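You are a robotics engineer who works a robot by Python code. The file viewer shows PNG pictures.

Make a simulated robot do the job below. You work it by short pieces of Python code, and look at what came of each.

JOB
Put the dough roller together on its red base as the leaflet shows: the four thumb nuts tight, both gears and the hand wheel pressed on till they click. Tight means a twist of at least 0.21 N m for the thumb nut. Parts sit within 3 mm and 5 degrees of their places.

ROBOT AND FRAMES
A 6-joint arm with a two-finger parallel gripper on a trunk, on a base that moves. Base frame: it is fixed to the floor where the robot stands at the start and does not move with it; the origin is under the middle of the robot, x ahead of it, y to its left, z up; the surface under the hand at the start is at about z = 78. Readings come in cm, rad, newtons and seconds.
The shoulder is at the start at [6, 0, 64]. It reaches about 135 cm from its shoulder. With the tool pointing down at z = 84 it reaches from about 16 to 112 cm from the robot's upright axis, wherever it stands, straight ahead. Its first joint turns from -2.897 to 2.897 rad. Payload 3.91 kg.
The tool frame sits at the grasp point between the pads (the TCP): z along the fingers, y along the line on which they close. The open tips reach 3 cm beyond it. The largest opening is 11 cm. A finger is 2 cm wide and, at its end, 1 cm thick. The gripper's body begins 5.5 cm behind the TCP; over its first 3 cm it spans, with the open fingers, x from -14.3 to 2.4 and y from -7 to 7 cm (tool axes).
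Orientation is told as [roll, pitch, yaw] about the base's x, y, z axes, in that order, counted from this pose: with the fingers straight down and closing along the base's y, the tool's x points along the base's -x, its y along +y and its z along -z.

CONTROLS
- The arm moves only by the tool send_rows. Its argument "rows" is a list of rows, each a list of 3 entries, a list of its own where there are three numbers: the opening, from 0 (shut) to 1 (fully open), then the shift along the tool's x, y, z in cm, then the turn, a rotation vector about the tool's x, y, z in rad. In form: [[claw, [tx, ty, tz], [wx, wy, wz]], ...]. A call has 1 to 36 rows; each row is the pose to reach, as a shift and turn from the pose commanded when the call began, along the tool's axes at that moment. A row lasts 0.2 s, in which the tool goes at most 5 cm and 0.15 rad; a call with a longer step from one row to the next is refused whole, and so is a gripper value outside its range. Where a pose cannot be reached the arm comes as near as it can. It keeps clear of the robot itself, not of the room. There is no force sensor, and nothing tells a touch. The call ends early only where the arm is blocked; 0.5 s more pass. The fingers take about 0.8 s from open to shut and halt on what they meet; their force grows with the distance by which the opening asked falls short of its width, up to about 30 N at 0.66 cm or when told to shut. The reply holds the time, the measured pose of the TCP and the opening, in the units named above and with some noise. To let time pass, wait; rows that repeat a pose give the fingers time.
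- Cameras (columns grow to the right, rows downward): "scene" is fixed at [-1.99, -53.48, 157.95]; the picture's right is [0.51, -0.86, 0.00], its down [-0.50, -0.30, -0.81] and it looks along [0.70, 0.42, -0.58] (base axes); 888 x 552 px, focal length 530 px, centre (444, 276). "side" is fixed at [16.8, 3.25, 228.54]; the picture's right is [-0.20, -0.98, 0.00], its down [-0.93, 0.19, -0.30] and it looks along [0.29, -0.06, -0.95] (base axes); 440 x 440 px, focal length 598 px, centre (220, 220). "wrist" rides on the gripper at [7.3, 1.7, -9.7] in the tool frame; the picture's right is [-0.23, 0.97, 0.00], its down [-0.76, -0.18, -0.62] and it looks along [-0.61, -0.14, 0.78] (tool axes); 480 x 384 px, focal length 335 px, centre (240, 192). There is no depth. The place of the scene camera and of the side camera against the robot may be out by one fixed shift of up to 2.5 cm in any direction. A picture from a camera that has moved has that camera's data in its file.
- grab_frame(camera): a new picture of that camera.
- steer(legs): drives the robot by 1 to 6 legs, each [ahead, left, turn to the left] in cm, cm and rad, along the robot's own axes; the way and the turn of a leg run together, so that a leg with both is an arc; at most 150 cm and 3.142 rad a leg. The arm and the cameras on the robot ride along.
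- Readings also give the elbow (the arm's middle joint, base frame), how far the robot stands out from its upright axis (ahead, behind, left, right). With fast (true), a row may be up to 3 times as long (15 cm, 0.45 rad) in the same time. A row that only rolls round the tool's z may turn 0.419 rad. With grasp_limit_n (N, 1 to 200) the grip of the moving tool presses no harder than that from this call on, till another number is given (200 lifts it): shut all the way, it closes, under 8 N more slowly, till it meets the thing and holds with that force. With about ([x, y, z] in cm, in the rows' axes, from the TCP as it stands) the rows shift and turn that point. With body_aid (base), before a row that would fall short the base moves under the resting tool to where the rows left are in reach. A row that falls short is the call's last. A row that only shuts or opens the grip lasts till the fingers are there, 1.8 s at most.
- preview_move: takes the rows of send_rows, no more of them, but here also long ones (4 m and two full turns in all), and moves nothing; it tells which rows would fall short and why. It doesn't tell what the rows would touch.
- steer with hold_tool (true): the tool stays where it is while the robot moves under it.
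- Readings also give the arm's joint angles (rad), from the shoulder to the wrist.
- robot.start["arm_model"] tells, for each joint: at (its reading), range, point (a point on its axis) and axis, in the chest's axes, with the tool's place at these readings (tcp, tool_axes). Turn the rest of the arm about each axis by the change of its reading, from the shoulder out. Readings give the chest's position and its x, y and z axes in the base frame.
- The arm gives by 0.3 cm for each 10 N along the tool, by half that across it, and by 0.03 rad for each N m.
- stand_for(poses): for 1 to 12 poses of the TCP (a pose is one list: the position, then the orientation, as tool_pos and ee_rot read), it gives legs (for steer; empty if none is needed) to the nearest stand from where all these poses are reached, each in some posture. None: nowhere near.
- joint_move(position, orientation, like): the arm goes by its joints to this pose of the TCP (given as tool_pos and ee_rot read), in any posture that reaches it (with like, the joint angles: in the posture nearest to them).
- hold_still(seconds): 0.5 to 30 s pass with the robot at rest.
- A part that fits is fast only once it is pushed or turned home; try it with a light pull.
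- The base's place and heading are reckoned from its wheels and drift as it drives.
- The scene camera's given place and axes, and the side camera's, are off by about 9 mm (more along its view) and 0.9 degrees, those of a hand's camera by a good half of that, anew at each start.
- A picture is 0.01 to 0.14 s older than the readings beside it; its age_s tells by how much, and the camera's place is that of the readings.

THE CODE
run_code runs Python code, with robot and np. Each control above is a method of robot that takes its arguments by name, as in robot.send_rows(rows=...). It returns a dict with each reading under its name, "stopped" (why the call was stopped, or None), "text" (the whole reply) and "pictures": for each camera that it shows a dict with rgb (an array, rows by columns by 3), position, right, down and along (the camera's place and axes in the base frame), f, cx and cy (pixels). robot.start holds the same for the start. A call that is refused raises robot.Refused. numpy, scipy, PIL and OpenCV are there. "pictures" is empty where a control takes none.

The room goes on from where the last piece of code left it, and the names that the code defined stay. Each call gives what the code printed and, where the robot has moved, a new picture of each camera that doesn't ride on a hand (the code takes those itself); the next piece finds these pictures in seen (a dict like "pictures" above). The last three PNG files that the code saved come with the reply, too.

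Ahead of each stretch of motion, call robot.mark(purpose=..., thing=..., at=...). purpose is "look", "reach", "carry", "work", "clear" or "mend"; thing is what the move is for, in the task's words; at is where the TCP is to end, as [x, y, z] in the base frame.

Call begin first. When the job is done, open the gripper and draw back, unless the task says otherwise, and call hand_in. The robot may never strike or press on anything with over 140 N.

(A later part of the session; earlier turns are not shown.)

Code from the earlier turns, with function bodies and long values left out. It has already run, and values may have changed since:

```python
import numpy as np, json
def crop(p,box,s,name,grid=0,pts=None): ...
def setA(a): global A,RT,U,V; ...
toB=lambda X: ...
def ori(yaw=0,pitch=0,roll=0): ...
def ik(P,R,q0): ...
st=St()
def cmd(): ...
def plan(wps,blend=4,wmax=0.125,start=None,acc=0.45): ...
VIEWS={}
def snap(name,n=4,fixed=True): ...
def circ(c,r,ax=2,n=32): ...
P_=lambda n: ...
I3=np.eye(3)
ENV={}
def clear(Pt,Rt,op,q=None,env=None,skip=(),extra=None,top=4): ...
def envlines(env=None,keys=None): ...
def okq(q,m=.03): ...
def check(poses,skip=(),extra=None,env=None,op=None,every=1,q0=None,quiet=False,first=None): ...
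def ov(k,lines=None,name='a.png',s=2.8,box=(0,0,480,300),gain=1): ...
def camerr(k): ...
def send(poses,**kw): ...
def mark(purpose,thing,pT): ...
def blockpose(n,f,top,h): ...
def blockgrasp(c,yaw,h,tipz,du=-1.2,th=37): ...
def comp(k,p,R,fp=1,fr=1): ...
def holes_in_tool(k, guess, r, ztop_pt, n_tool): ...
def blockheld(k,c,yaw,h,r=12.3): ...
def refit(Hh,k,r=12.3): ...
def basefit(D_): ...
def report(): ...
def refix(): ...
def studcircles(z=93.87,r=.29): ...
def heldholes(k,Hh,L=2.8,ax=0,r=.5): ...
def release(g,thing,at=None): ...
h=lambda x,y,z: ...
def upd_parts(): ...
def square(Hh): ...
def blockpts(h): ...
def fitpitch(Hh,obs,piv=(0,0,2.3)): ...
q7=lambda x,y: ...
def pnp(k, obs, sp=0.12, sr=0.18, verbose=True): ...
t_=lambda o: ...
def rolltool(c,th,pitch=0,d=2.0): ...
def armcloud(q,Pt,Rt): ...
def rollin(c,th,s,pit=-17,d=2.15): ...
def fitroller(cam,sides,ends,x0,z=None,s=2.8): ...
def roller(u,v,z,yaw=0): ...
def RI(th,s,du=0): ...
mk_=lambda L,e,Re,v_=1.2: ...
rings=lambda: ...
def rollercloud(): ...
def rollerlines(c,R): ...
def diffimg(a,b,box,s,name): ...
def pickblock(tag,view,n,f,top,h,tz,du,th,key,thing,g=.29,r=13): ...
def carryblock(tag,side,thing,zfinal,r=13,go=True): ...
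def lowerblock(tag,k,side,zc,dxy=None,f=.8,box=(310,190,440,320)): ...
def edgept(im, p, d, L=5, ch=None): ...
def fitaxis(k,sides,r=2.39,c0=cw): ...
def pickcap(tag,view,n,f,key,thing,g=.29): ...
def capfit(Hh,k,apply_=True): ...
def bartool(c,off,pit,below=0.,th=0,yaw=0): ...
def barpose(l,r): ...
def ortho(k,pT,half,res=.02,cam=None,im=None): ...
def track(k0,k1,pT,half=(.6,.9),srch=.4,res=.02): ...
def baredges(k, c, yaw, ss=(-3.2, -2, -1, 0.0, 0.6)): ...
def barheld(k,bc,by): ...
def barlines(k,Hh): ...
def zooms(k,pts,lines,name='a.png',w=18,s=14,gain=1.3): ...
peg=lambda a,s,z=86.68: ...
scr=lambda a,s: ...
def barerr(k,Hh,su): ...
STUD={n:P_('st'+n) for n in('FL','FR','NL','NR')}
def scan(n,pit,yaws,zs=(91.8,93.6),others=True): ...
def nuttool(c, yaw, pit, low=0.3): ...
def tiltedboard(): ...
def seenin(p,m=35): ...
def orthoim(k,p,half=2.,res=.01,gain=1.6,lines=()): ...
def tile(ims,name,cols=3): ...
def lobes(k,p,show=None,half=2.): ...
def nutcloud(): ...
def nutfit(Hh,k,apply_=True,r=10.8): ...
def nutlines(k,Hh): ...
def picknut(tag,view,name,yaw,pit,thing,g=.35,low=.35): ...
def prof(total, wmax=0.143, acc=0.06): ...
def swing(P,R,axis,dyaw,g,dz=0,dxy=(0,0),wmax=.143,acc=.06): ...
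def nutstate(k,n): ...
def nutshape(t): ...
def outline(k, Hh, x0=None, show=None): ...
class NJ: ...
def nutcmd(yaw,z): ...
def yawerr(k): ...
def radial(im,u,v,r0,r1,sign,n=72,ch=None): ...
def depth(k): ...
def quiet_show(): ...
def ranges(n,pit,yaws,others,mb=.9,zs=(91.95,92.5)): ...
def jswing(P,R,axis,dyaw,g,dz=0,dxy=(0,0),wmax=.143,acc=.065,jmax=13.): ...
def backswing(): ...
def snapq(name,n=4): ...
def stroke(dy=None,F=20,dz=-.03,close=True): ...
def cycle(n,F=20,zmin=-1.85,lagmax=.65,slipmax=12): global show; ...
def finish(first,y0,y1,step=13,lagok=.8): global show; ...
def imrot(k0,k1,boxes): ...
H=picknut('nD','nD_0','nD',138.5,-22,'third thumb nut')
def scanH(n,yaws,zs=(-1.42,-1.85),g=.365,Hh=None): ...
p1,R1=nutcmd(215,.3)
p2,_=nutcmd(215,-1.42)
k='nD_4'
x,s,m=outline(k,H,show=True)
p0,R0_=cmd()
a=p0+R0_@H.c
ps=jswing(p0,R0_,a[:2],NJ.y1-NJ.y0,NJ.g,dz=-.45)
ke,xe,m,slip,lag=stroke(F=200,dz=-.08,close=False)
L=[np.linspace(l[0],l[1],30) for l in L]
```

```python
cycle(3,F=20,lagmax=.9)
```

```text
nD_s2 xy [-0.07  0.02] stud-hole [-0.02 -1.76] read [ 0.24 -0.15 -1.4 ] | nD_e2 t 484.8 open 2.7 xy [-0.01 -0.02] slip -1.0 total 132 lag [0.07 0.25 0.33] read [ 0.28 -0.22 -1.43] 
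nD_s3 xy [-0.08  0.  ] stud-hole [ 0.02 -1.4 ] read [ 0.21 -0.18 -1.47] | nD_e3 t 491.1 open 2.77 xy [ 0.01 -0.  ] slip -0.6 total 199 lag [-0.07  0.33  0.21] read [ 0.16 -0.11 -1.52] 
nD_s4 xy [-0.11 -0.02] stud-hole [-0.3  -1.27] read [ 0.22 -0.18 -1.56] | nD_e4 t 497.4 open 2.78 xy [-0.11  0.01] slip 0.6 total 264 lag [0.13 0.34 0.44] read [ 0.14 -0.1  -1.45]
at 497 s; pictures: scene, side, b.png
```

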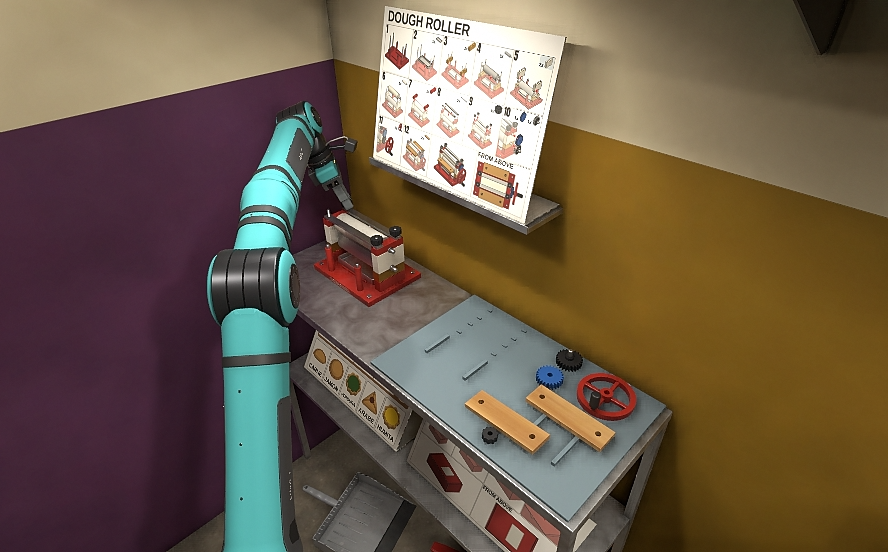

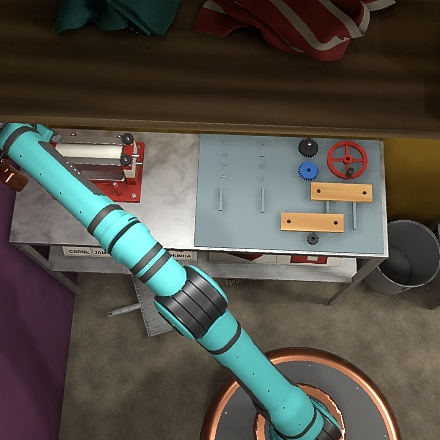

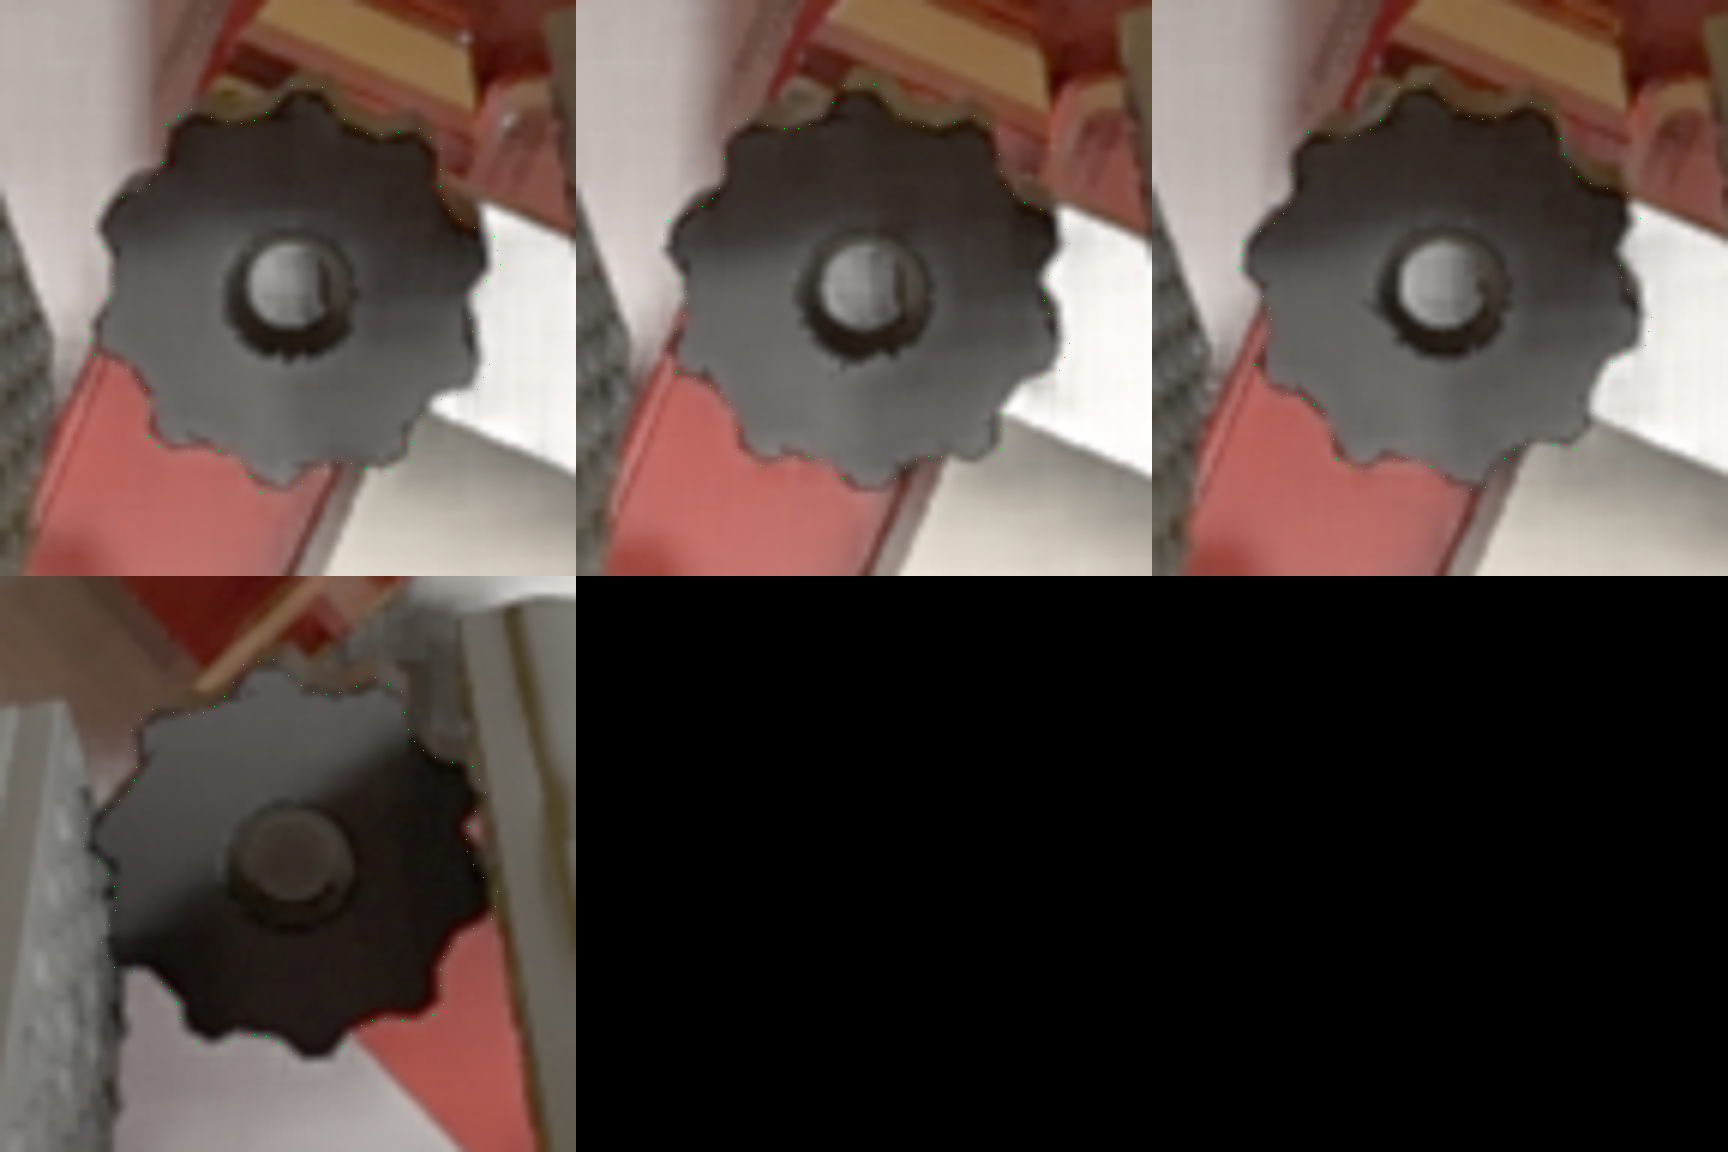

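```python
cycle(9,F=20,lagmax=.95)
```

```text
nD_s5 xy [-0.05 -0.03] stud-hole [-0.05 -1.03] read [ 0.3  -0.23 -1.66] | nD_e5 t 503.5 open 2.74 xy [-0.08 -0.02] slip 0.6 total 330 lag [-0.04  0.58  0.28] read [ 0.18 -0.23 -1.54] 
nD_s6 xy [-0.05 -0.08] stud-hole [-0.07 -0.94] read [ 0.3  -0.29 -1.58] | nD_e6 t 509.6 open 2.65 xy [ 0.03 -0.01] slip 1.8 total 394 lag [-0.12  0.56  0.37] read [ 0.18 -0.13 -1.54] 
nD_s7 xy [-0.17 -0.05] stud-hole [-0.08 -0.98] read [ 0.11 -0.38 -1.63] | nD_e7 t 516.0 open 2.66 xy [-0.02 -0.02] slip -1.8 total 462 lag [-0.16  0.38  0.1 ] read [ 0.07 -0.15 -1.57] 
nD_s8 xy [-0.07 -0.13] stud-hole [-0.24 -0.81] read [ 0.33 -0.26 -1.41] | nD_e8 t 522.4 open 2.7 xy [-0.01 -0.  ] slip 1.0 total 527 lag [0.1 0.3 0.5] read [ 0.03 -0.22 -1.64] 
nD_s9 xy [-0.05 -0.03] stud-hole [-0.21 -0.64] read [ 0.17 -0.18 -1.73] | nD_e9 t 528.5 open 2.74 xy [-0.05  0.01] slip 1.3 total 592 lag [-0.03  0.5   0.3 ] read [ 0.11 -0.2  -1.64] 
nD_s10 xy [-0.09 -0.12] stud-hole [-0.35 -0.58] read [ 0.19 -0.19 -1.44] | nD_e10 t 535.2 open 2.75 xy [-0.06  0.02] slip 2.2 total 655 lag [-0.06  0.45  0.41] read [ 0.15 -0.02 -1.56] 
nD_s11 xy [-0.13 -0.1 ] stud-hole [-0.25 -0.52] read [ 0.2  -0.26 -1.5 ] | nD_e11 t 541.4 open 2.71 xy [-0.06 -0.01] slip 1.3 total 720 lag [0.12 0.55 0.46] read [ 0.07 -0.15 -1.57] 
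nD_s12 xy [-0.14 -0.1 ] stud-hole [-0.4  -0.35] read [ 0.21 -0.36 -1.77] | nD_e12 t 547.8 open 2.64 xy [-0.01 -0.01] slip -0.6 total 787 lag [0.25 0.34 0.26] read [ 0.14 -0.27 -1.5 ] 
nD_s13 xy [-0.04 -0.13] stud-hole [-0.26 -0.14] read [ 0.26 -0.27 -1.68] | nD_e13 t 554.1 open 2.69 xy [-0.04 -0.02] slip -0.8 total 853 lag [-0.13  0.43  0.33] read [ 0.17 -0.06 -1.67]
at 554 s; pictures: scene, side, b.png
```

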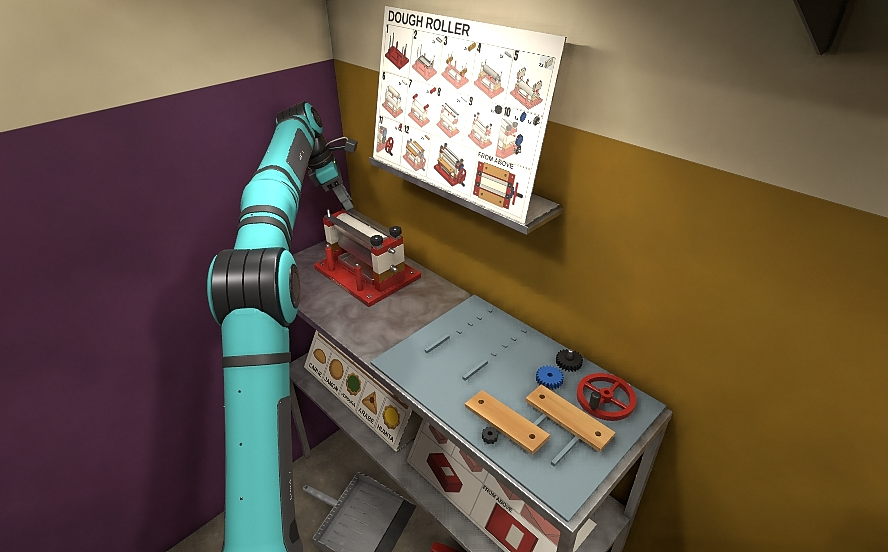

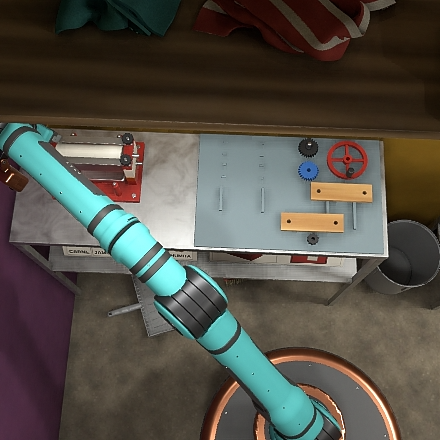

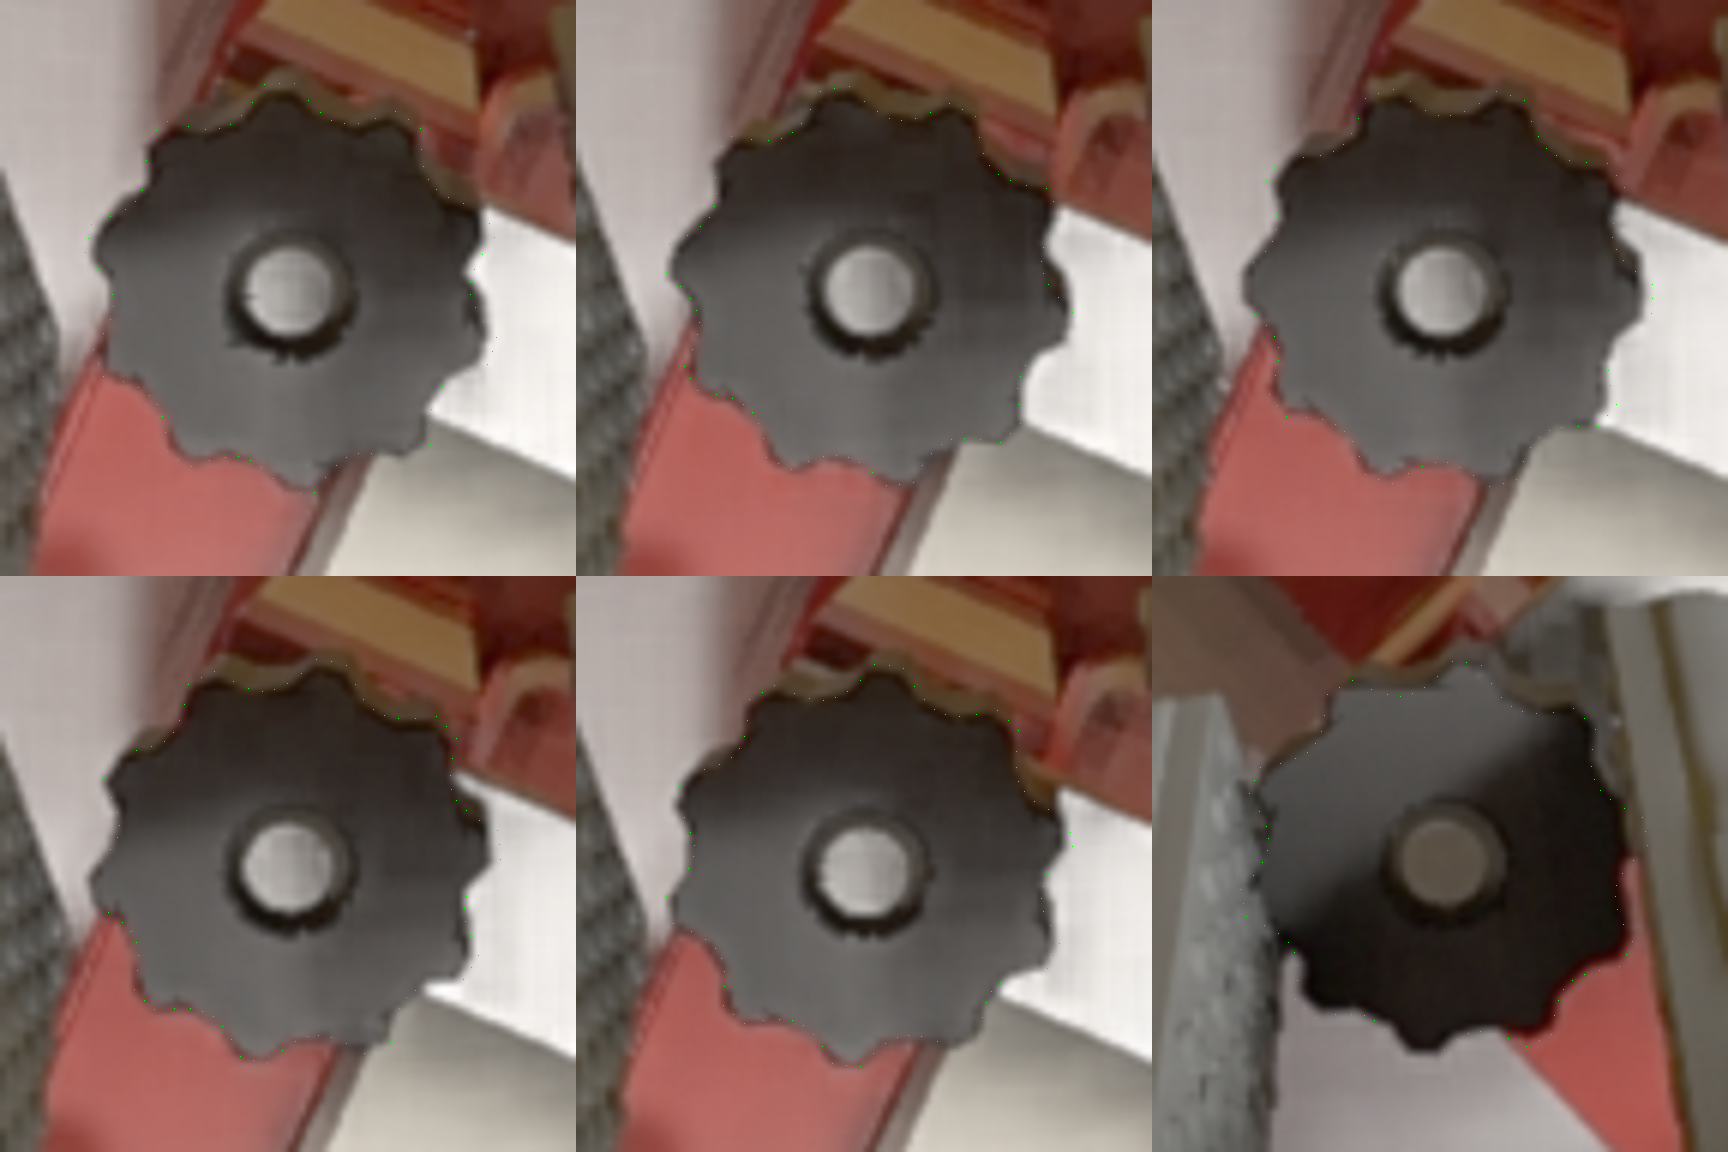

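```python
cycle(8,F=20,lagmax=.95);print(outline(f'nD_e{NJ.i}',H))
```

```text
nD_s14 xy [-0.15 -0.05] stud-hole [-0.36 -0.03] read [-0.01 -0.22 -1.6 ] | nD_e14 t 560.5 open 2.75 xy [-0.06  0.  ] slip 0.4 total 919 lag [0.04 0.2  0.16] read [ 0.08 -0.13 -1.69] 
nD_s15 xy [-0.15 -0.12] stud-hole [-0.49 -0.04] read [ 0.26 -0.4  -1.68] | nD_e15 t 567.0 open 2.74 xy [-0.09  0.01] slip 1.7 total 983 lag [-0.06  0.45  0.41] read [ 0.21 -0.16 -1.82] 
nD_s16 xy [-0.1  -0.16] stud-hole [-0.41  0.04] read [ 0.22 -0.35 -1.78] | nD_e16 t 573.2 open 2.73 xy [-0.08  0.02] slip 3.4 total 1046 lag [0.05 0.32 0.42] read [ 0.27 -0.07 -1.66] 
nD_s17 xy [-0.09 -0.18] stud-hole [-0.54  0.05] read [ 0.32 -0.36 -1.75] | nD_e17 t 579.5 open 2.66 xy [-0.07 -0.01] slip 1.8 total 1110 lag [-0.02  0.63  0.62] read [ 0.27 -0.13 -1.8 ] 
nD_s18 xy [-0.1  -0.09] stud-hole [-0.51  0.28] read [ 0.23 -0.4  -1.74] | nD_e18 t 585.8 open 2.67 xy [-0.04 -0.01] slip -3.8 total 1180 lag [0.23 0.01 0.38] read [ 0.14 -0.08 -1.85] 
nD_s19 xy [-0.15 -0.2 ] stud-hole [-0.55  0.43] read [ 0.3  -0.32 -1.7 ] | nD_e19 t 592.3 open 2.71 xy [-0.01 -0.03] slip -0.4 total 1246 lag [0.04 0.2  0.33] read [-0.   -0.15 -1.79] 
nD_s20 xy [-0.09 -0.19] stud-hole [-0.66  0.57] read [ 0.33 -0.37 -1.68] | nD_e20 t 598.4 open 2.75 xy [-0.08 -0.  ] slip -0.1 total 1312 lag [0.08 0.57 0.61] read [ 0.02 -0.11 -1.7 ] 
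nD_s21 xy [-0.13 -0.17] stud-hole [-0.77  0.67] read [ 0.16 -0.29 -1.9 ] | nD_e21 t 604.7 open 2.76 xy [-0.09  0.01] slip 2.8 total 1376 lag [0.14 0.27 0.35] read [ 0.23 -0.07 -1.83] 
(array([-0.08713002,  0.01104751,  0.27272706, -1.9291895 ]), np.float64(23.3))
at 605 s; pictures: scene, side, b.png
```

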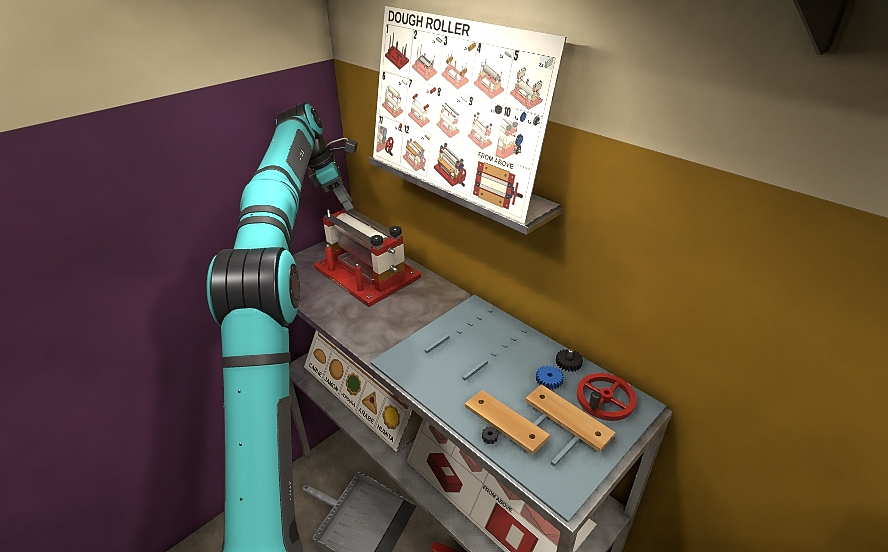

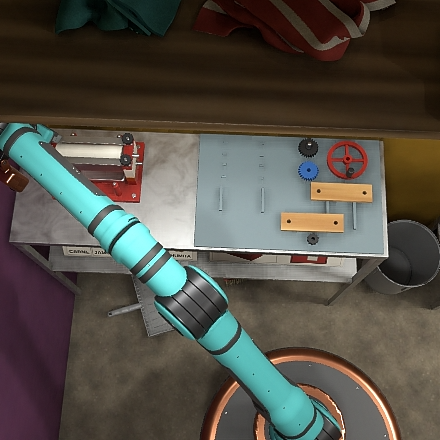

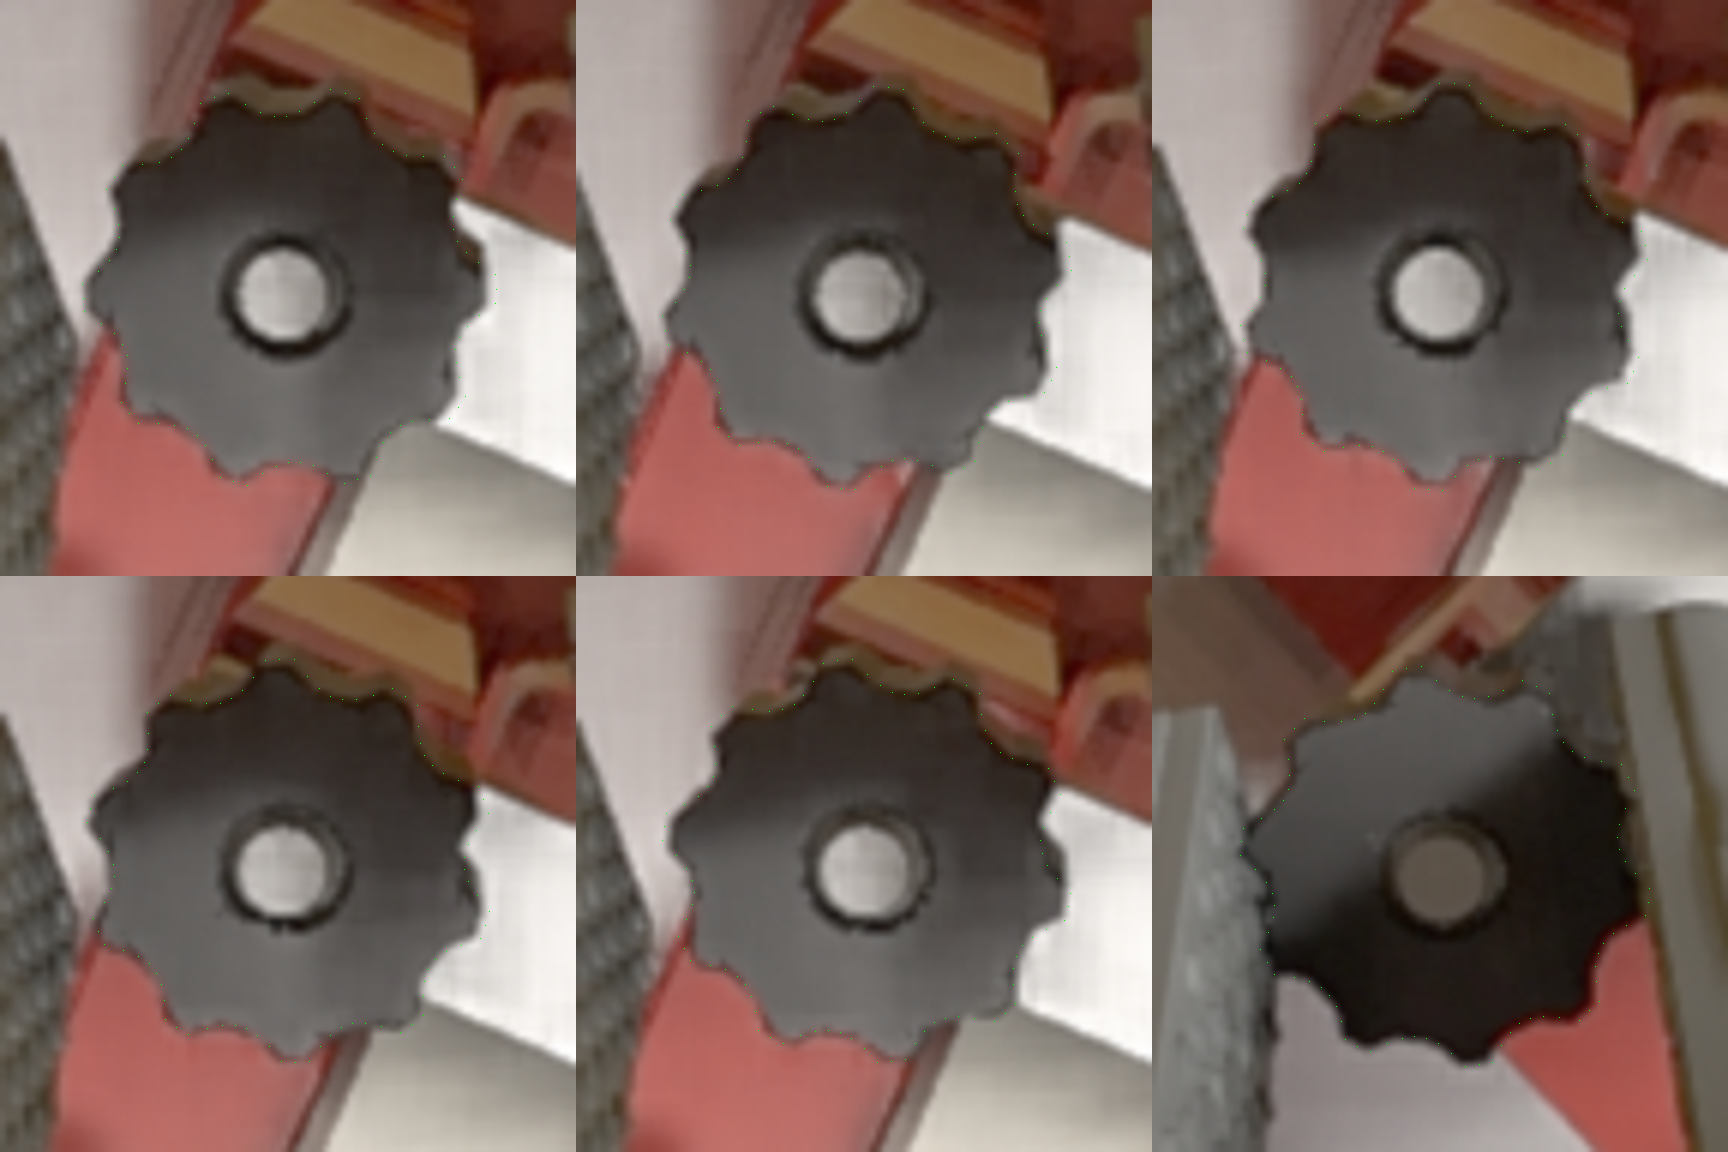

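```python
NJ.AX=NJ.AX+[-.03,.03]
cycle(1,F=200,lagmax=1.1)
lag=yawerr(f'nD_e{NJ.i}')[2]
if lag<1.0: finish(30,215,149,step=12,lagok=1.2)
```

```text
nD_s22 xy [-0.14 -0.16] stud-hole [-0.58  0.76] read [ 0.2  -0.5  -1.72] | nD_e22 t 610.6 open 2.69 xy [-0.09  0.  ] slip 3.9 total 1438 lag [0.22 0.29 0.66] read [ 0.18 -0.09 -1.68] 
nD_e23 t 615.6 open 2.62 xy [-0.17 -0.01] slip -1.0 total 1469 lag [-0.02  0.01  1.08] read [ 0.08 -0.25 -1.87] 
nD_e23 t 616.6 open 2.61 xy [-0.19  0.  ] slip 1.7 total 1479 lag [0.18 0.34 1.62] read [ 0.09 -0.19 -1.77]
at 617 s; pictures: scene, side, b.png
```

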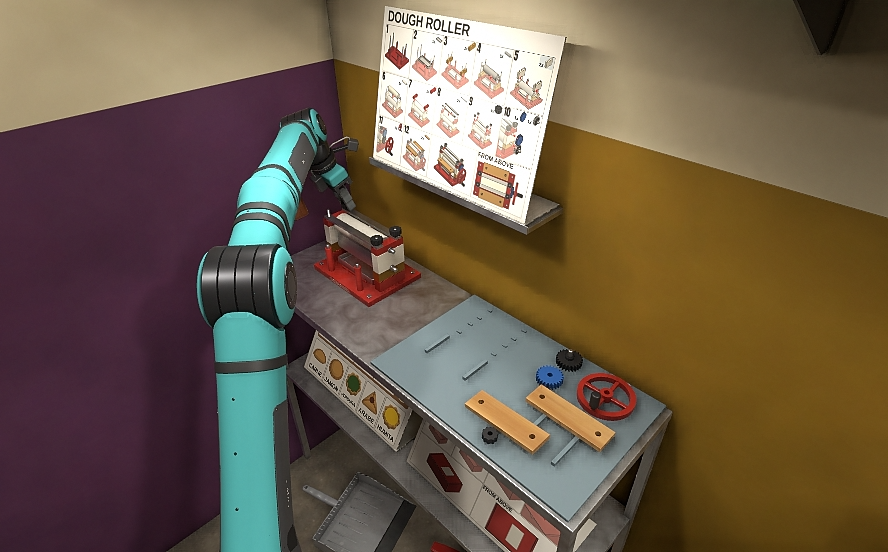

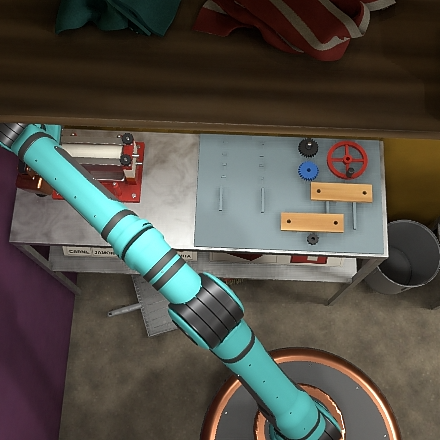

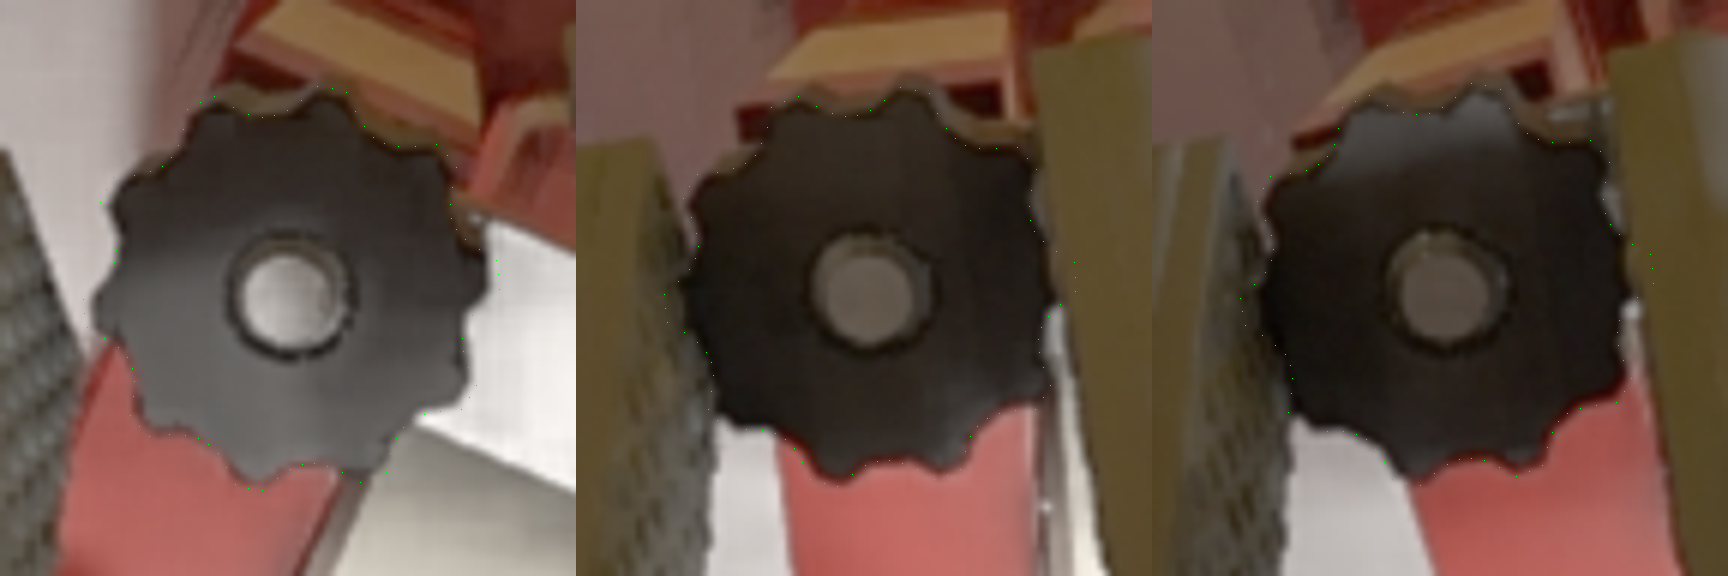

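```python
ENV['nutFL']=[('c',np.array([*STUD['FL'][:2],92.75]),np.array([1.5,.8]),I3)] if 'nutFR' not in ENV else [(pr[0],np.array([*STUD['FL'][:2],pr[1][2]]),pr[2],pr[3]) for pr in ENV['nutFR']]
print(ENV['nutFL'])
def scan2(n,pit,yaws,z=-1.85,g=.365,q0=None,low=.45):
    q=st.q.copy() if q0 is None else q0;out=[]
    for y in yaws:
        p,R=nuttool([STUD[n][0],STUD[n][1],STUD[n][2]+z],y,pit,low)
        q,e=ik(toB(p),RT@R,q);c=clear(p,R,round(g*11.02,1),q,top=8)
        big=[x for x in c if x[2] not in('tip','fing')];sm=[x for x in c if x[2] in('tip','fing')]
        out.append((y,round(e,2),okq(q),np.degrees(q)[3:].round().tolist(),big[0] if big else None,sm[0] if sm else None))
    return out
for pit in(-18,16,22,28):
    print('tilt',pit)
    for o in scan2('NL',pit,range(215,-60,-15)): print('  ',o)
```

```text
(0.44, 'tieN', 'tip'))
   (170, np.float64(0.0), True, [64.0, -16.0, 78.0, -117.0], (5.47, 'lwall', 'wrist'), (0.44, 'tieN', 'tip'))
   (155, np.float64(0.0), True, [61.0, -18.0, 84.0, -102.0], (2.66, 'lwall', 'copper'), (0.55, 'tieN', 'tip'))
   (140, np.float64(0.0), True, [57.0, -18.0, 90.0, -88.0], (-0.55, 'lwall', 'copper'), (0.7, 'tieN', 'tip'))
   (125, np.float64(0.0), True, [53.0, -17.0, 96.0, -75.0], (-2.89, 'lwall', 'copper'), (0.79, 'tieN', 'tip'))
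   (110, np.float64(0.0), True, [49.0, -16.0, 102.0, -61.0], (-4.22, 'lwall', 'copper'), (0.84, 'redL', 'tip'))
   (95, np.float64(0.0), True, [45.0, -13.0, 107.0, -47.0], (-4.44, 'lwall', 'copper'), (0.84, 'redL', 'tip'))
   (80, np.float64(0.0), True, [42.0, -10.0, 111.0, -33.0], (-5.07, 'lwall', 'copper'), (0.73, 'whiteB', 'tip'))
   (65, np.float64(0.0), False, [40.0, -6.0, 114.0, -18.0], (-4.65, 'lwall', 'copper'), (0.48, 'whiteB', 'tip'))
   (50, np.float64(0.0), False, [39.0, -1.0, 115.0, -3.0], (-3.45, 'lwall', 'copper'), (0.29, 'whiteB', 'tip'))
   (35, np.float64(0.0), False, [39.0, 4.0, 115.0, 12.0], (-1.23, 'lwall', 'copper'), (0.36, 'whiteB', 'tip'))
   (20, np.float64(0.0), True, [41.0, 8.0, 112.0, 27.0], (-1.43, 'wall', 'copper'), (0.52, 'tieN', 'tip'))
   (5, np.float64(0.0), True, [44.0, 12.0, 109.0, 42.0], (-1.64, 'wall', 'copper'), (0.44, 'tieN', 'tip'))
   (-10, np.float64(0.0), True, [48.0, 15.0, 104.0, 56.0], (-2.28, 'wall', 'copper'), (0.44, 'tieN', 'tip'))
   (-25, np.float64(0.0), True, [52.0, 17.0, 98.0, 70.0], (-1.86, 'wall', 'copper'), (0.44, 'tieN', 'tip'))
   (-40, np.float64(0.0), True, [56.0, 18.0, 92.0, 83.0], (-0.65, 'wall', 'copper'), (0.44, 'tieN', 'tip'))
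   (-55, np.float64(0.0), True, [59.0, 18.0, 86.0, 97.0], (1.57, 'wall', 'copper'), (0.62, 'tieN', 'tip'))
tilt 16
   (215, np.float64(0.0), True, [41.0, 3.0, 112.0, -168.0], (2.48, 'wall', 'cam'), (0.35, 'whiteB', 'tip'))
   (200, np.float64(0.0), True, [43.0, 7.0, 110.0, -153.0], (1.75, 'wall', 'cam'), (0.52, 'tieN', 'tip'))
   (185, np.float64(0.0), True, [45.0, 11.0, 107.0, -138.0], (1.59, 'wall', 'cam'), (0.44, 'tieN', 'tip'))
   (170, np.float64(0.0), True, [49.0, 13.0, 102.0, -124.0], (2.03, 'wall', 'cam'), (0.44, 'tieN', 'tip'))
   (155, np.float64(0.0), True, [52.0, 15.0, 97.0, -110.0], (3.22, 'shelf', 'forearm'), (0.44, 'tieN', 'tip'))
   (140, np.float64(0.0), True, [56.0, 16.0, 92.0, -96.0], (3.12, 'leaflet', 'forearm'), (0.44, 'tieN', 'tip'))
   (125, np.float64(0.0), True, [59.0, 16.0, 87.0, -82.0], (1.58, 'lwall', 'copper'), (0.6, 'tieN', 'tip'))
   (110, np.float64(0.0), True, [62.0, 15.0, 81.0, -68.0], (0.48, 'lwall', 'copper'), (0.84, 'redL', 'tip'))
   (95, np.float64(0.0), True, [65.0, 13.0, 77.0, -53.0], (0.17, 'lwall', 'copper'), (0.84, 'redL', 'tip'))
   (80, np.float64(0.0), True, [67.0, 10.0, 73.0, -37.0], (0.03, 'lwall', 'copper'), (0.49, 'whiteB', 'tip'))
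   (65, np.float64(0.0), True, [68.0, 5.0, 70.0, -20.0], (-0.32, 'lwall', 'copper'), (0.3, 'whiteB', 'tip'))
   (50, np.float64(0.0), True, [68.0, 1.0, 69.0, -3.0], (0.18, 'lwall', 'copper'), (0.41, 'whiteB', 'tip'))
   (35, np.float64(0.0), True, [68.0, -4.0, 70.0, 14.0], (1.49, 'lwall', 'copper'), (0.44, 'tieN', 'tip'))
   (20, np.float64(0.0), True, [67.0, -8.0, 72.0, 31.0], (3.27, 'wall', 'copper'), (0.44, 'tieN', 'tip'))
   (5, np.float64(0.0), True, [65.0, -12.0, 75.0, 47.0], (2.96, 'wall', 'copper'), (0.44, 'tieN', 'tip'))
   (-10, np.float64(0.0), True, [63.0, -14.0, 79.0, 62.0], (2.83, 'wall', 'copper'), (0.44, 'tieN', 'tip'))
   (-25, np.float64(0.0), True, [60.0, -16.0, 85.0, 77.0], (2.48, 'wall', 'copper'), (0.55, 'tieN', 'tip'))
   (-40, np.float64(0.0), True, [57.0, -16.0, 90.0, 91.0], (1.26, 'lwall', 'cam'), (0.7, 'tieN', 'tip'))
   (-55, np.float64(0.0), True, [53.0, -15.0, 95.0, 105.0], (-0.32, 'lwall', 'cam'), (0.79, 'tieN', 'tip'))
tilt 22
   (215, np.float64(0.0), False, [35.0, 5.0, 120.0, -167.0], (1.69, 'wall', 'cam'), (0.38, 'whiteB', 'tip'))
   (200, np.float64(0.0), False, [37.0, 10.0, 117.0, -152.0], (0.84, 'wall', 'cam'), (0.47, 'tieN', 'tip'))
   (185, np.float64(0.0), True, [41.0, 15.0, 113.0, -137.0], (0.65, 'wall', 'cam'), (0.44, 'tieN', 'tip'))
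   (170, np.float64(0.0), True, [46.0, 18.0, 107.0, -124.0], (1.1, 'wall', 'cam'), (0.44, 'tieN', 'tip'))
   (155, np.float64(0.0), True, [51.0, 21.0, 100.0, -111.0], (1.29, 'shelf', 'forearm'), (0.44, 'tieN', 'tip'))
   (140, np.float64(0.0), True, [56.0, 22.0, 93.0, -97.0], (1.03, 'leaflet', 'forearm'), (0.45, 'tieN', 'tip'))
   (125, np.float64(0.0), True, [60.0, 22.0, 85.0, -84.0], (1.25, 'leaflet', 'forearm'), (0.67, 'tieN', 'tip'))
   (110, np.float64(0.0), True, [64.0, 21.0, 78.0, -70.0], (1.2, 'leaflet', 'wrist'), (0.84, 'redL', 'tip'))
   (95, np.float64(0.0), True, [68.0, 18.0, 72.0, -56.0], (1.33, 'lwall', 'copper'), (0.84, 'redL', 'tip'))
   (80, np.float64(0.0), True, [70.0, 14.0, 67.0, -39.0], (1.33, 'lwall', 'copper'), (0.63, 'whiteB', 'tip'))
   (65, np.float64(0.0), True, [72.0, 8.0, 63.0, -22.0], (0.88, 'lwall', 'copper'), (0.29, 'whiteB', 'tip'))
   (50, np.float64(0.0), True, [73.0, 1.0, 61.0, -3.0], (1.19, 'lwall', 'copper'), (0.38, 'whiteB', 'tip'))
   (35, np.float64(0.0), True, [73.0, -6.0, 62.0, 15.0], (2.25, 'lwall', 'copper'), (0.44, 'tieN', 'tip'))
   (20, np.float64(0.0), True, [71.0, -12.0, 65.0, 33.0], (3.97, 'lwall', 'copper'), (0.44, 'tieN', 'tip'))
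   (5, np.float64(0.0), True, [69.0, -17.0, 70.0, 50.0], (4.13, 'wall', 'copper'), (0.44, 'tieN', 'tip'))
   (-10, np.float64(0.0), True, [66.0, -20.0, 76.0, 65.0], (4.13, 'wall', 'copper'), (0.44, 'tieN', 'tip'))
   (-25, np.float64(0.0), True, [62.0, -22.0, 83.0, 79.0], (3.17, 'lwall', 'cam'), (0.52, 'tieN', 'tip'))
   (-40, np.float64(0.0), True, [58.0, -22.0, 90.0, 93.0], (0.64, 'lwall', 'cam'), (0.7, 'tieN', 'tip'))
   (-55, np.float64(0.0), True, [53.0, -21.0, 97.0, 106.0], (-1.1, 'lwall', 'cam'), (0.78, 'tieN', 'tip'))
tilt 28
   (215, np.float64(0.0), False, [27.0, 7.0, 129.0, -166.0], (0.66, 'lwall', 'wrist'), (0.41, 'whiteB', 'tip'))
   (200, np.float64(0.0), False, [31.0, 14.0, 125.0, -150.0], (-0.32, 'wall', 'wrist'), (0.44, 'tieN', 'tip'))
   (185, np.float64(0.0), False, [37.0, 19.0, 118.0, -136.0], (-0.94, 'wall', 'wrist'), (0.44, 'tieN', 'tip'))
   (170, np.float64(0.0), True, [44.0, 23.0, 111.0, -123.0], (-0.82, 'wall', 'wrist'), (0.44, 'tieN', 'tip'))
   (155, np.float64(0.0), True, [50.0, 26.0, 102.0, -111.0], (-0.56, 'shelf', 'forearm'), (0.44, 'tieN', 'tip'))
   (140, np.float64(0.0), True, [56.0, 28.0, 93.0, -99.0], (-0.98, 'leaflet', 'forearm'), (0.47, 'tieN', 'tip'))
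   (125, np.float64(0.0), True, [62.0, 28.0, 84.0, -87.0], (-0.63, 'leaflet', 'forearm'), (0.72, 'tieN', 'tip'))
   (110, np.float64(0.0), True, [67.0, 27.0, 76.0, -74.0], (-0.58, 'leaflet', 'wrist'), (0.84, 'redL', 'tip'))
   (95, np.float64(0.0), True, [71.0, 24.0, 67.0, -59.0], (0.29, 'leaflet', 'wrist'), (0.84, 'redL', 'tip'))
   (80, np.float64(0.0), True, [74.0, 19.0, 60.0, -43.0], (2.0, 'shelf', 'wrist'), (0.74, 'whiteB', 'tip'))
   (65, np.float64(0.0), True, [76.0, 11.0, 55.0, -24.0], (2.22, 'lwall', 'copper'), (0.29, 'whiteB', 'tip'))
   (50, np.float64(0.0), True, [77.0, 2.0, 53.0, -4.0], (2.32, 'lwall', 'copper'), (0.36, 'whiteB', 'tip'))
   (35, np.float64(0.0), True, [77.0, -8.0, 54.0, 17.0], (3.09, 'lwall', 'copper'), (0.44, 'tieN', 'tip'))
   (20, np.float64(0.0), True, [75.0, -16.0, 58.0, 36.0], (4.48, 'lwall', 'copper'), (0.44, 'tieN', 'tip'))
   (5, np.float64(0.0), True, [72.0, -22.0, 65.0, 53.0], (5.45, 'wall', 'copper'), (0.44, 'tieN', 'tip'))
   (-10, np.float64(0.0), True, [69.0, -26.0, 72.0, 68.0], (4.94, 'lwall', 'wrist'), (0.44, 'tieN', 'tip'))
   (-25, np.float64(0.0), True, [64.0, -28.0, 81.0, 82.0], (2.35, 'lwall', 'wrist'), (0.47, 'tieN', 'tip'))
   (-40, np.float64(0.0), True, [58.0, -28.0, 90.0, 94.0], (0.04, 'lwall', 'wrist'), (0.68, 'tieN', 'tip'))
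   (-55, np.float64(0.0), True, [52.0, -27.0, 99.0, 106.0], (-1.82, 'lwall', 'wrist'), (0.79, 'tieN', 'tip'))
at 617 s; pictures: none, as the robot has not moved
```

```python
for pit in(-14,-12,-10,-8):
    print('tilt',pit)
    for o in scan2('NL',pit,[216,180,150,144,140]): print('  ',o)
cn=np.array([*P_('nC')[:2],78.68]);q0=np.radians([2,0,0,118,-23,50,-114])
for pit in(-20,-12,-10):
  for y in(150,160,170,176):
    p,R=nuttool(cn,y,pit,.35);q,e=ik(toB(p),RT@R,q0);print(pit,y,round(e,2),okq(q),np.degrees(q).round(),clear(p,R,3.8,q,skip=('mat','table'),top=3))
```

```text
tilt -14
   (216, np.float64(0.0), True, [67.0, -3.0, 72.0, -168.0], None, (0.44, 'tieN', 'tip'))
   (180, np.float64(0.0), True, [64.0, -11.0, 78.0, -129.0], None, (0.44, 'tieN', 'tip'))
   (150, np.float64(0.0), True, [59.0, -14.0, 87.0, -99.0], (1.8, 'lwall', 'copper'), (0.59, 'tieN', 'tip'))
   (144, np.float64(0.0), True, [57.0, -14.0, 89.0, -93.0], (0.58, 'lwall', 'copper'), (0.65, 'tieN', 'tip'))
   (140, np.float64(0.0), True, [57.0, -14.0, 90.0, -89.0], (-0.17, 'lwall', 'copper'), (0.68, 'tieN', 'tip'))
tilt -12
   (216, np.float64(0.0), True, [65.0, -3.0, 75.0, -168.0], None, (0.44, 'tieN', 'tip'))
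   (180, np.float64(0.0), True, [63.0, -9.0, 80.0, -130.0], None, (0.44, 'tieN', 'tip'))
   (150, np.float64(0.0), True, [58.0, -12.0, 87.0, -100.0], (1.96, 'lwall', 'copper'), (0.58, 'tieN', 'tip'))
   (144, np.float64(0.0), True, [57.0, -12.0, 89.0, -94.0], (0.77, 'lwall', 'copper'), (0.63, 'tieN', 'tip'))
   (140, np.float64(0.0), True, [57.0, -12.0, 90.0, -90.0], (0.04, 'lwall', 'copper'), (0.66, 'tieN', 'tip'))
tilt -10
   (216, np.float64(0.0), True, [64.0, -2.0, 77.0, -168.0], None, (0.44, 'tieN', 'tip'))
   (180, np.float64(0.0), True, [61.0, -8.0, 82.0, -130.0], None, (0.44, 'tieN', 'tip'))
   (150, np.float64(0.0), True, [58.0, -10.0, 88.0, -100.0], (2.14, 'lwall', 'copper'), (0.58, 'tieN', 'tip'))
   (144, np.float64(0.0), True, [57.0, -10.0, 89.0, -94.0], (0.97, 'lwall', 'copper'), (0.61, 'tieN', 'tip'))
   (140, np.float64(0.0), True, [56.0, -10.0, 90.0, -90.0], (0.26, 'lwall', 'copper'), (0.64, 'tieN', 'tip'))
tilt -8
   (216, np.float64(0.0), True, [62.0, -2.0, 80.0, -168.0], None, (0.44, 'tieN', 'tip'))
   (180, np.float64(0.0), True, [60.0, -6.0, 83.0, -131.0], None, (0.44, 'tieN', 'tip'))
   (150, np.float64(0.0), True, [57.0, -8.0, 88.0, -101.0], (2.32, 'lwall', 'copper'), (0.56, 'tieN', 'tip'))
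   (144, np.float64(0.0), True, [57.0, -8.0, 89.0, -95.0], (1.18, 'lwall', 'copper'), (0.59, 'tieN', 'tip'))
   (140, np.float64(0.0), True, [56.0, -8.0, 90.0, -91.0], (0.49, 'lwall', 'copper'), (0.6, 'tieN', 'tip'))
-20 150 0.0 True [   7.  -13.    0.  131.  -16.   47. -134.] [(-0.32, 'board1', 'tip'), (0.42, 'nutC', 'tip'), (3.44, 'rails', 'tip')]
-20 160 0.0 True [   8.  -14.    0.  132.  -12.   45. -148.] [(-0.19, 'board1', 'tip'), (0.41, 'nutC', 'tip'), (3.06, 'rails', 'tip')]
-20 170 0.0 True [  10.  -15.    0.  132.   -6.   43. -163.] [(0.24, 'board1', 'tip'), (0.41, 'nutC', 'tip'), (2.58, 'rails', 'tip')]
-20 176 0.0 False [  11.  -15.    0.  132.   -3.   43. -172.] [(0.4, 'nutC', 'tip'), (0.52, 'board1', 'tip'), (2.32, 'rails', 'tip')]
-12 150 0.0 True [   9.  -11.    0.  128.   -8.   53. -142.] [(-0.26, 'board1', 'tip'), (0.42, 'nutC', 'tip'), (3.58, 'rails', 'tip')]
-12 160 0.0 True [  10.  -12.    0.  129.   -6.   52. -154.] [(-0.06, 'board1', 'tip'), (0.41, 'nutC', 'tip'), (3.2, 'rails', 'tip')]
-12 170 0.0 True [  11.  -12.    0.  129.   -3.   51. -166.] [(0.37, 'board1', 'tip'), (0.41, 'nutC', 'tip'), (2.71, 'rails', 'tip')]
-12 176 0.0 False [  11.  -12.    0.  129.   -1.   51. -174.] [(0.4, 'nutC', 'tip'), (0.66, 'board1', 'tip'), (2.45, 'rails', 'tip')]
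-10 150 0.0 True [   9.  -11.    0.  128.   -7.   55. -143.] [(-0.32, 'board1', 'tip'), (0.42, 'nutC', 'tip'), (3.61, 'rails', 'tip')]
-10 160 0.0 True [  10.  -11.    0.  128.   -5.   54. -155.] [(-0.03, 'board1', 'tip'), (0.41, 'nutC', 'tip'), (3.23, 'rails', 'tip')]
-10 170 0.0 True [  11.  -11.    0.  128.   -3.   53. -167.] [(0.41, 'board1', 'tip'), (0.41, 'nutC', 'tip'), (2.75, 'rails', 'tip')]
-10 176 0.0 False [  12.  -11.    0.  128.   -1.   53. -174.] [(0.4, 'nutC', 'tip'), (0.69, 'board1', 'tip'), (2.48, 'rails', 'tip')]
at 617 s; pictures: none, as the robot has not moved
```

```python
p0,R0_=cmd();cn=np.array([*P_('nC')[:2],78.68]);pg,Rg=nuttool(cn,171,-12,.35)
wps=[dict(p=p0+[-.3,0,4.2],R=R0_,g=.35),dict(p=[66,43,101],R=ori(172,-18)),dict(p=[59,0,93.5],R=Rg),dict(p=pg+[0,0,8]),dict(p=pg+[0,0,5.3],v=2.2)]
ps=plan(wps,blend=6,start=(p0,R0_,.35));check(ps,first=(p0,R0_,.35));print(np.array([p for p,R,g in ps]).round(1))
```

```text
21 rows; q end [  11.  -14.    0.  125.   -3.   57. -168.] max step [5. 4. 0. 6. 1. 2. 6.] 
   [(0.42, 'nutFL', 'tip', 0), (1.43, 'studs', 'tip', 1), (1.53, 'tieF', 'tip', 0), (2.06, 'redL', 'tip', 0), (2.07, 'whiteB', 'tip', 0), (3.85, 'whiteL', 'tip', 0)]
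[[ 78.2  50.3  96.6]
 [ 77.1  49.7  99.1]
 [ 73.8  47.7 100.3]
 [ 70.2  45.5 100.6]
 [ 67.2  42.6 100.6]
 [ 65.4  38.9 100.3]
 [ 64.7  34.8  99.6]
 [ 64.   30.7  98.9]
 [ 63.3  26.6  98.1]
 [ 62.7  22.5  97.4]
 [ 62.   18.5  96.7]
 [ 61.3  14.4  96. ]
 [ 60.7  10.3  95.3]
 [ 60.    6.2  94.6]
 [ 59.4   2.1  93.9]
 [ 59.   -2.   93.1]
 [ 58.6  -6.1  92.2]
 [ 58.4 -10.2  91.4]
 [ 58.2 -14.2  90.5]
 [ 58.1 -15.9  88.4]
 [ 58.1 -16.   87.5]]
at 617 s; pictures: none, as the robot has not moved
```

```python
release(.35,'third thumb nut',p0+[0,0,3]); mark('reach','fourth thumb nut',pg); send(ps)
k='nC_0';snap(k);camerr(k)
ov(k,[toB(circ(P_(n),r)) for n in('nC',) for r in(.45,1.45)]+[toB(circ(P_(n),.5)) for n in('o1l','o1r','o2l','o2r')]+envlines(keys=['board1']),'a.png',gain=1.3)
crop(VIEWS[k]['s'],(300,190,430,310),8,'b.png')
```

```text
t 617.7 stop None | meas T [78.15 49.93 95.64] err [-0.11 -0.33 -0.05] roterr [-0.27  0.11  0.02] open 3.83 q [-0.625, 0.55, 0.0, 1.047, -0.33, 1.332, -2.122]
t 622.9 stop None | meas T [ 57.79 -16.3   87.61] err [-0.26 -0.35  0.14] roterr [-0.12 -0.01 -0.05] open 3.83 q [0.201, -0.25, 0.0, 2.175, -0.044, 1.009, -2.943]
nC_0 cam-cmd [-0.23 -0.36  0.23] [-0.03  0.01  0.3 ]
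at 623 s; pictures: scene, side, a.png, b.png
```

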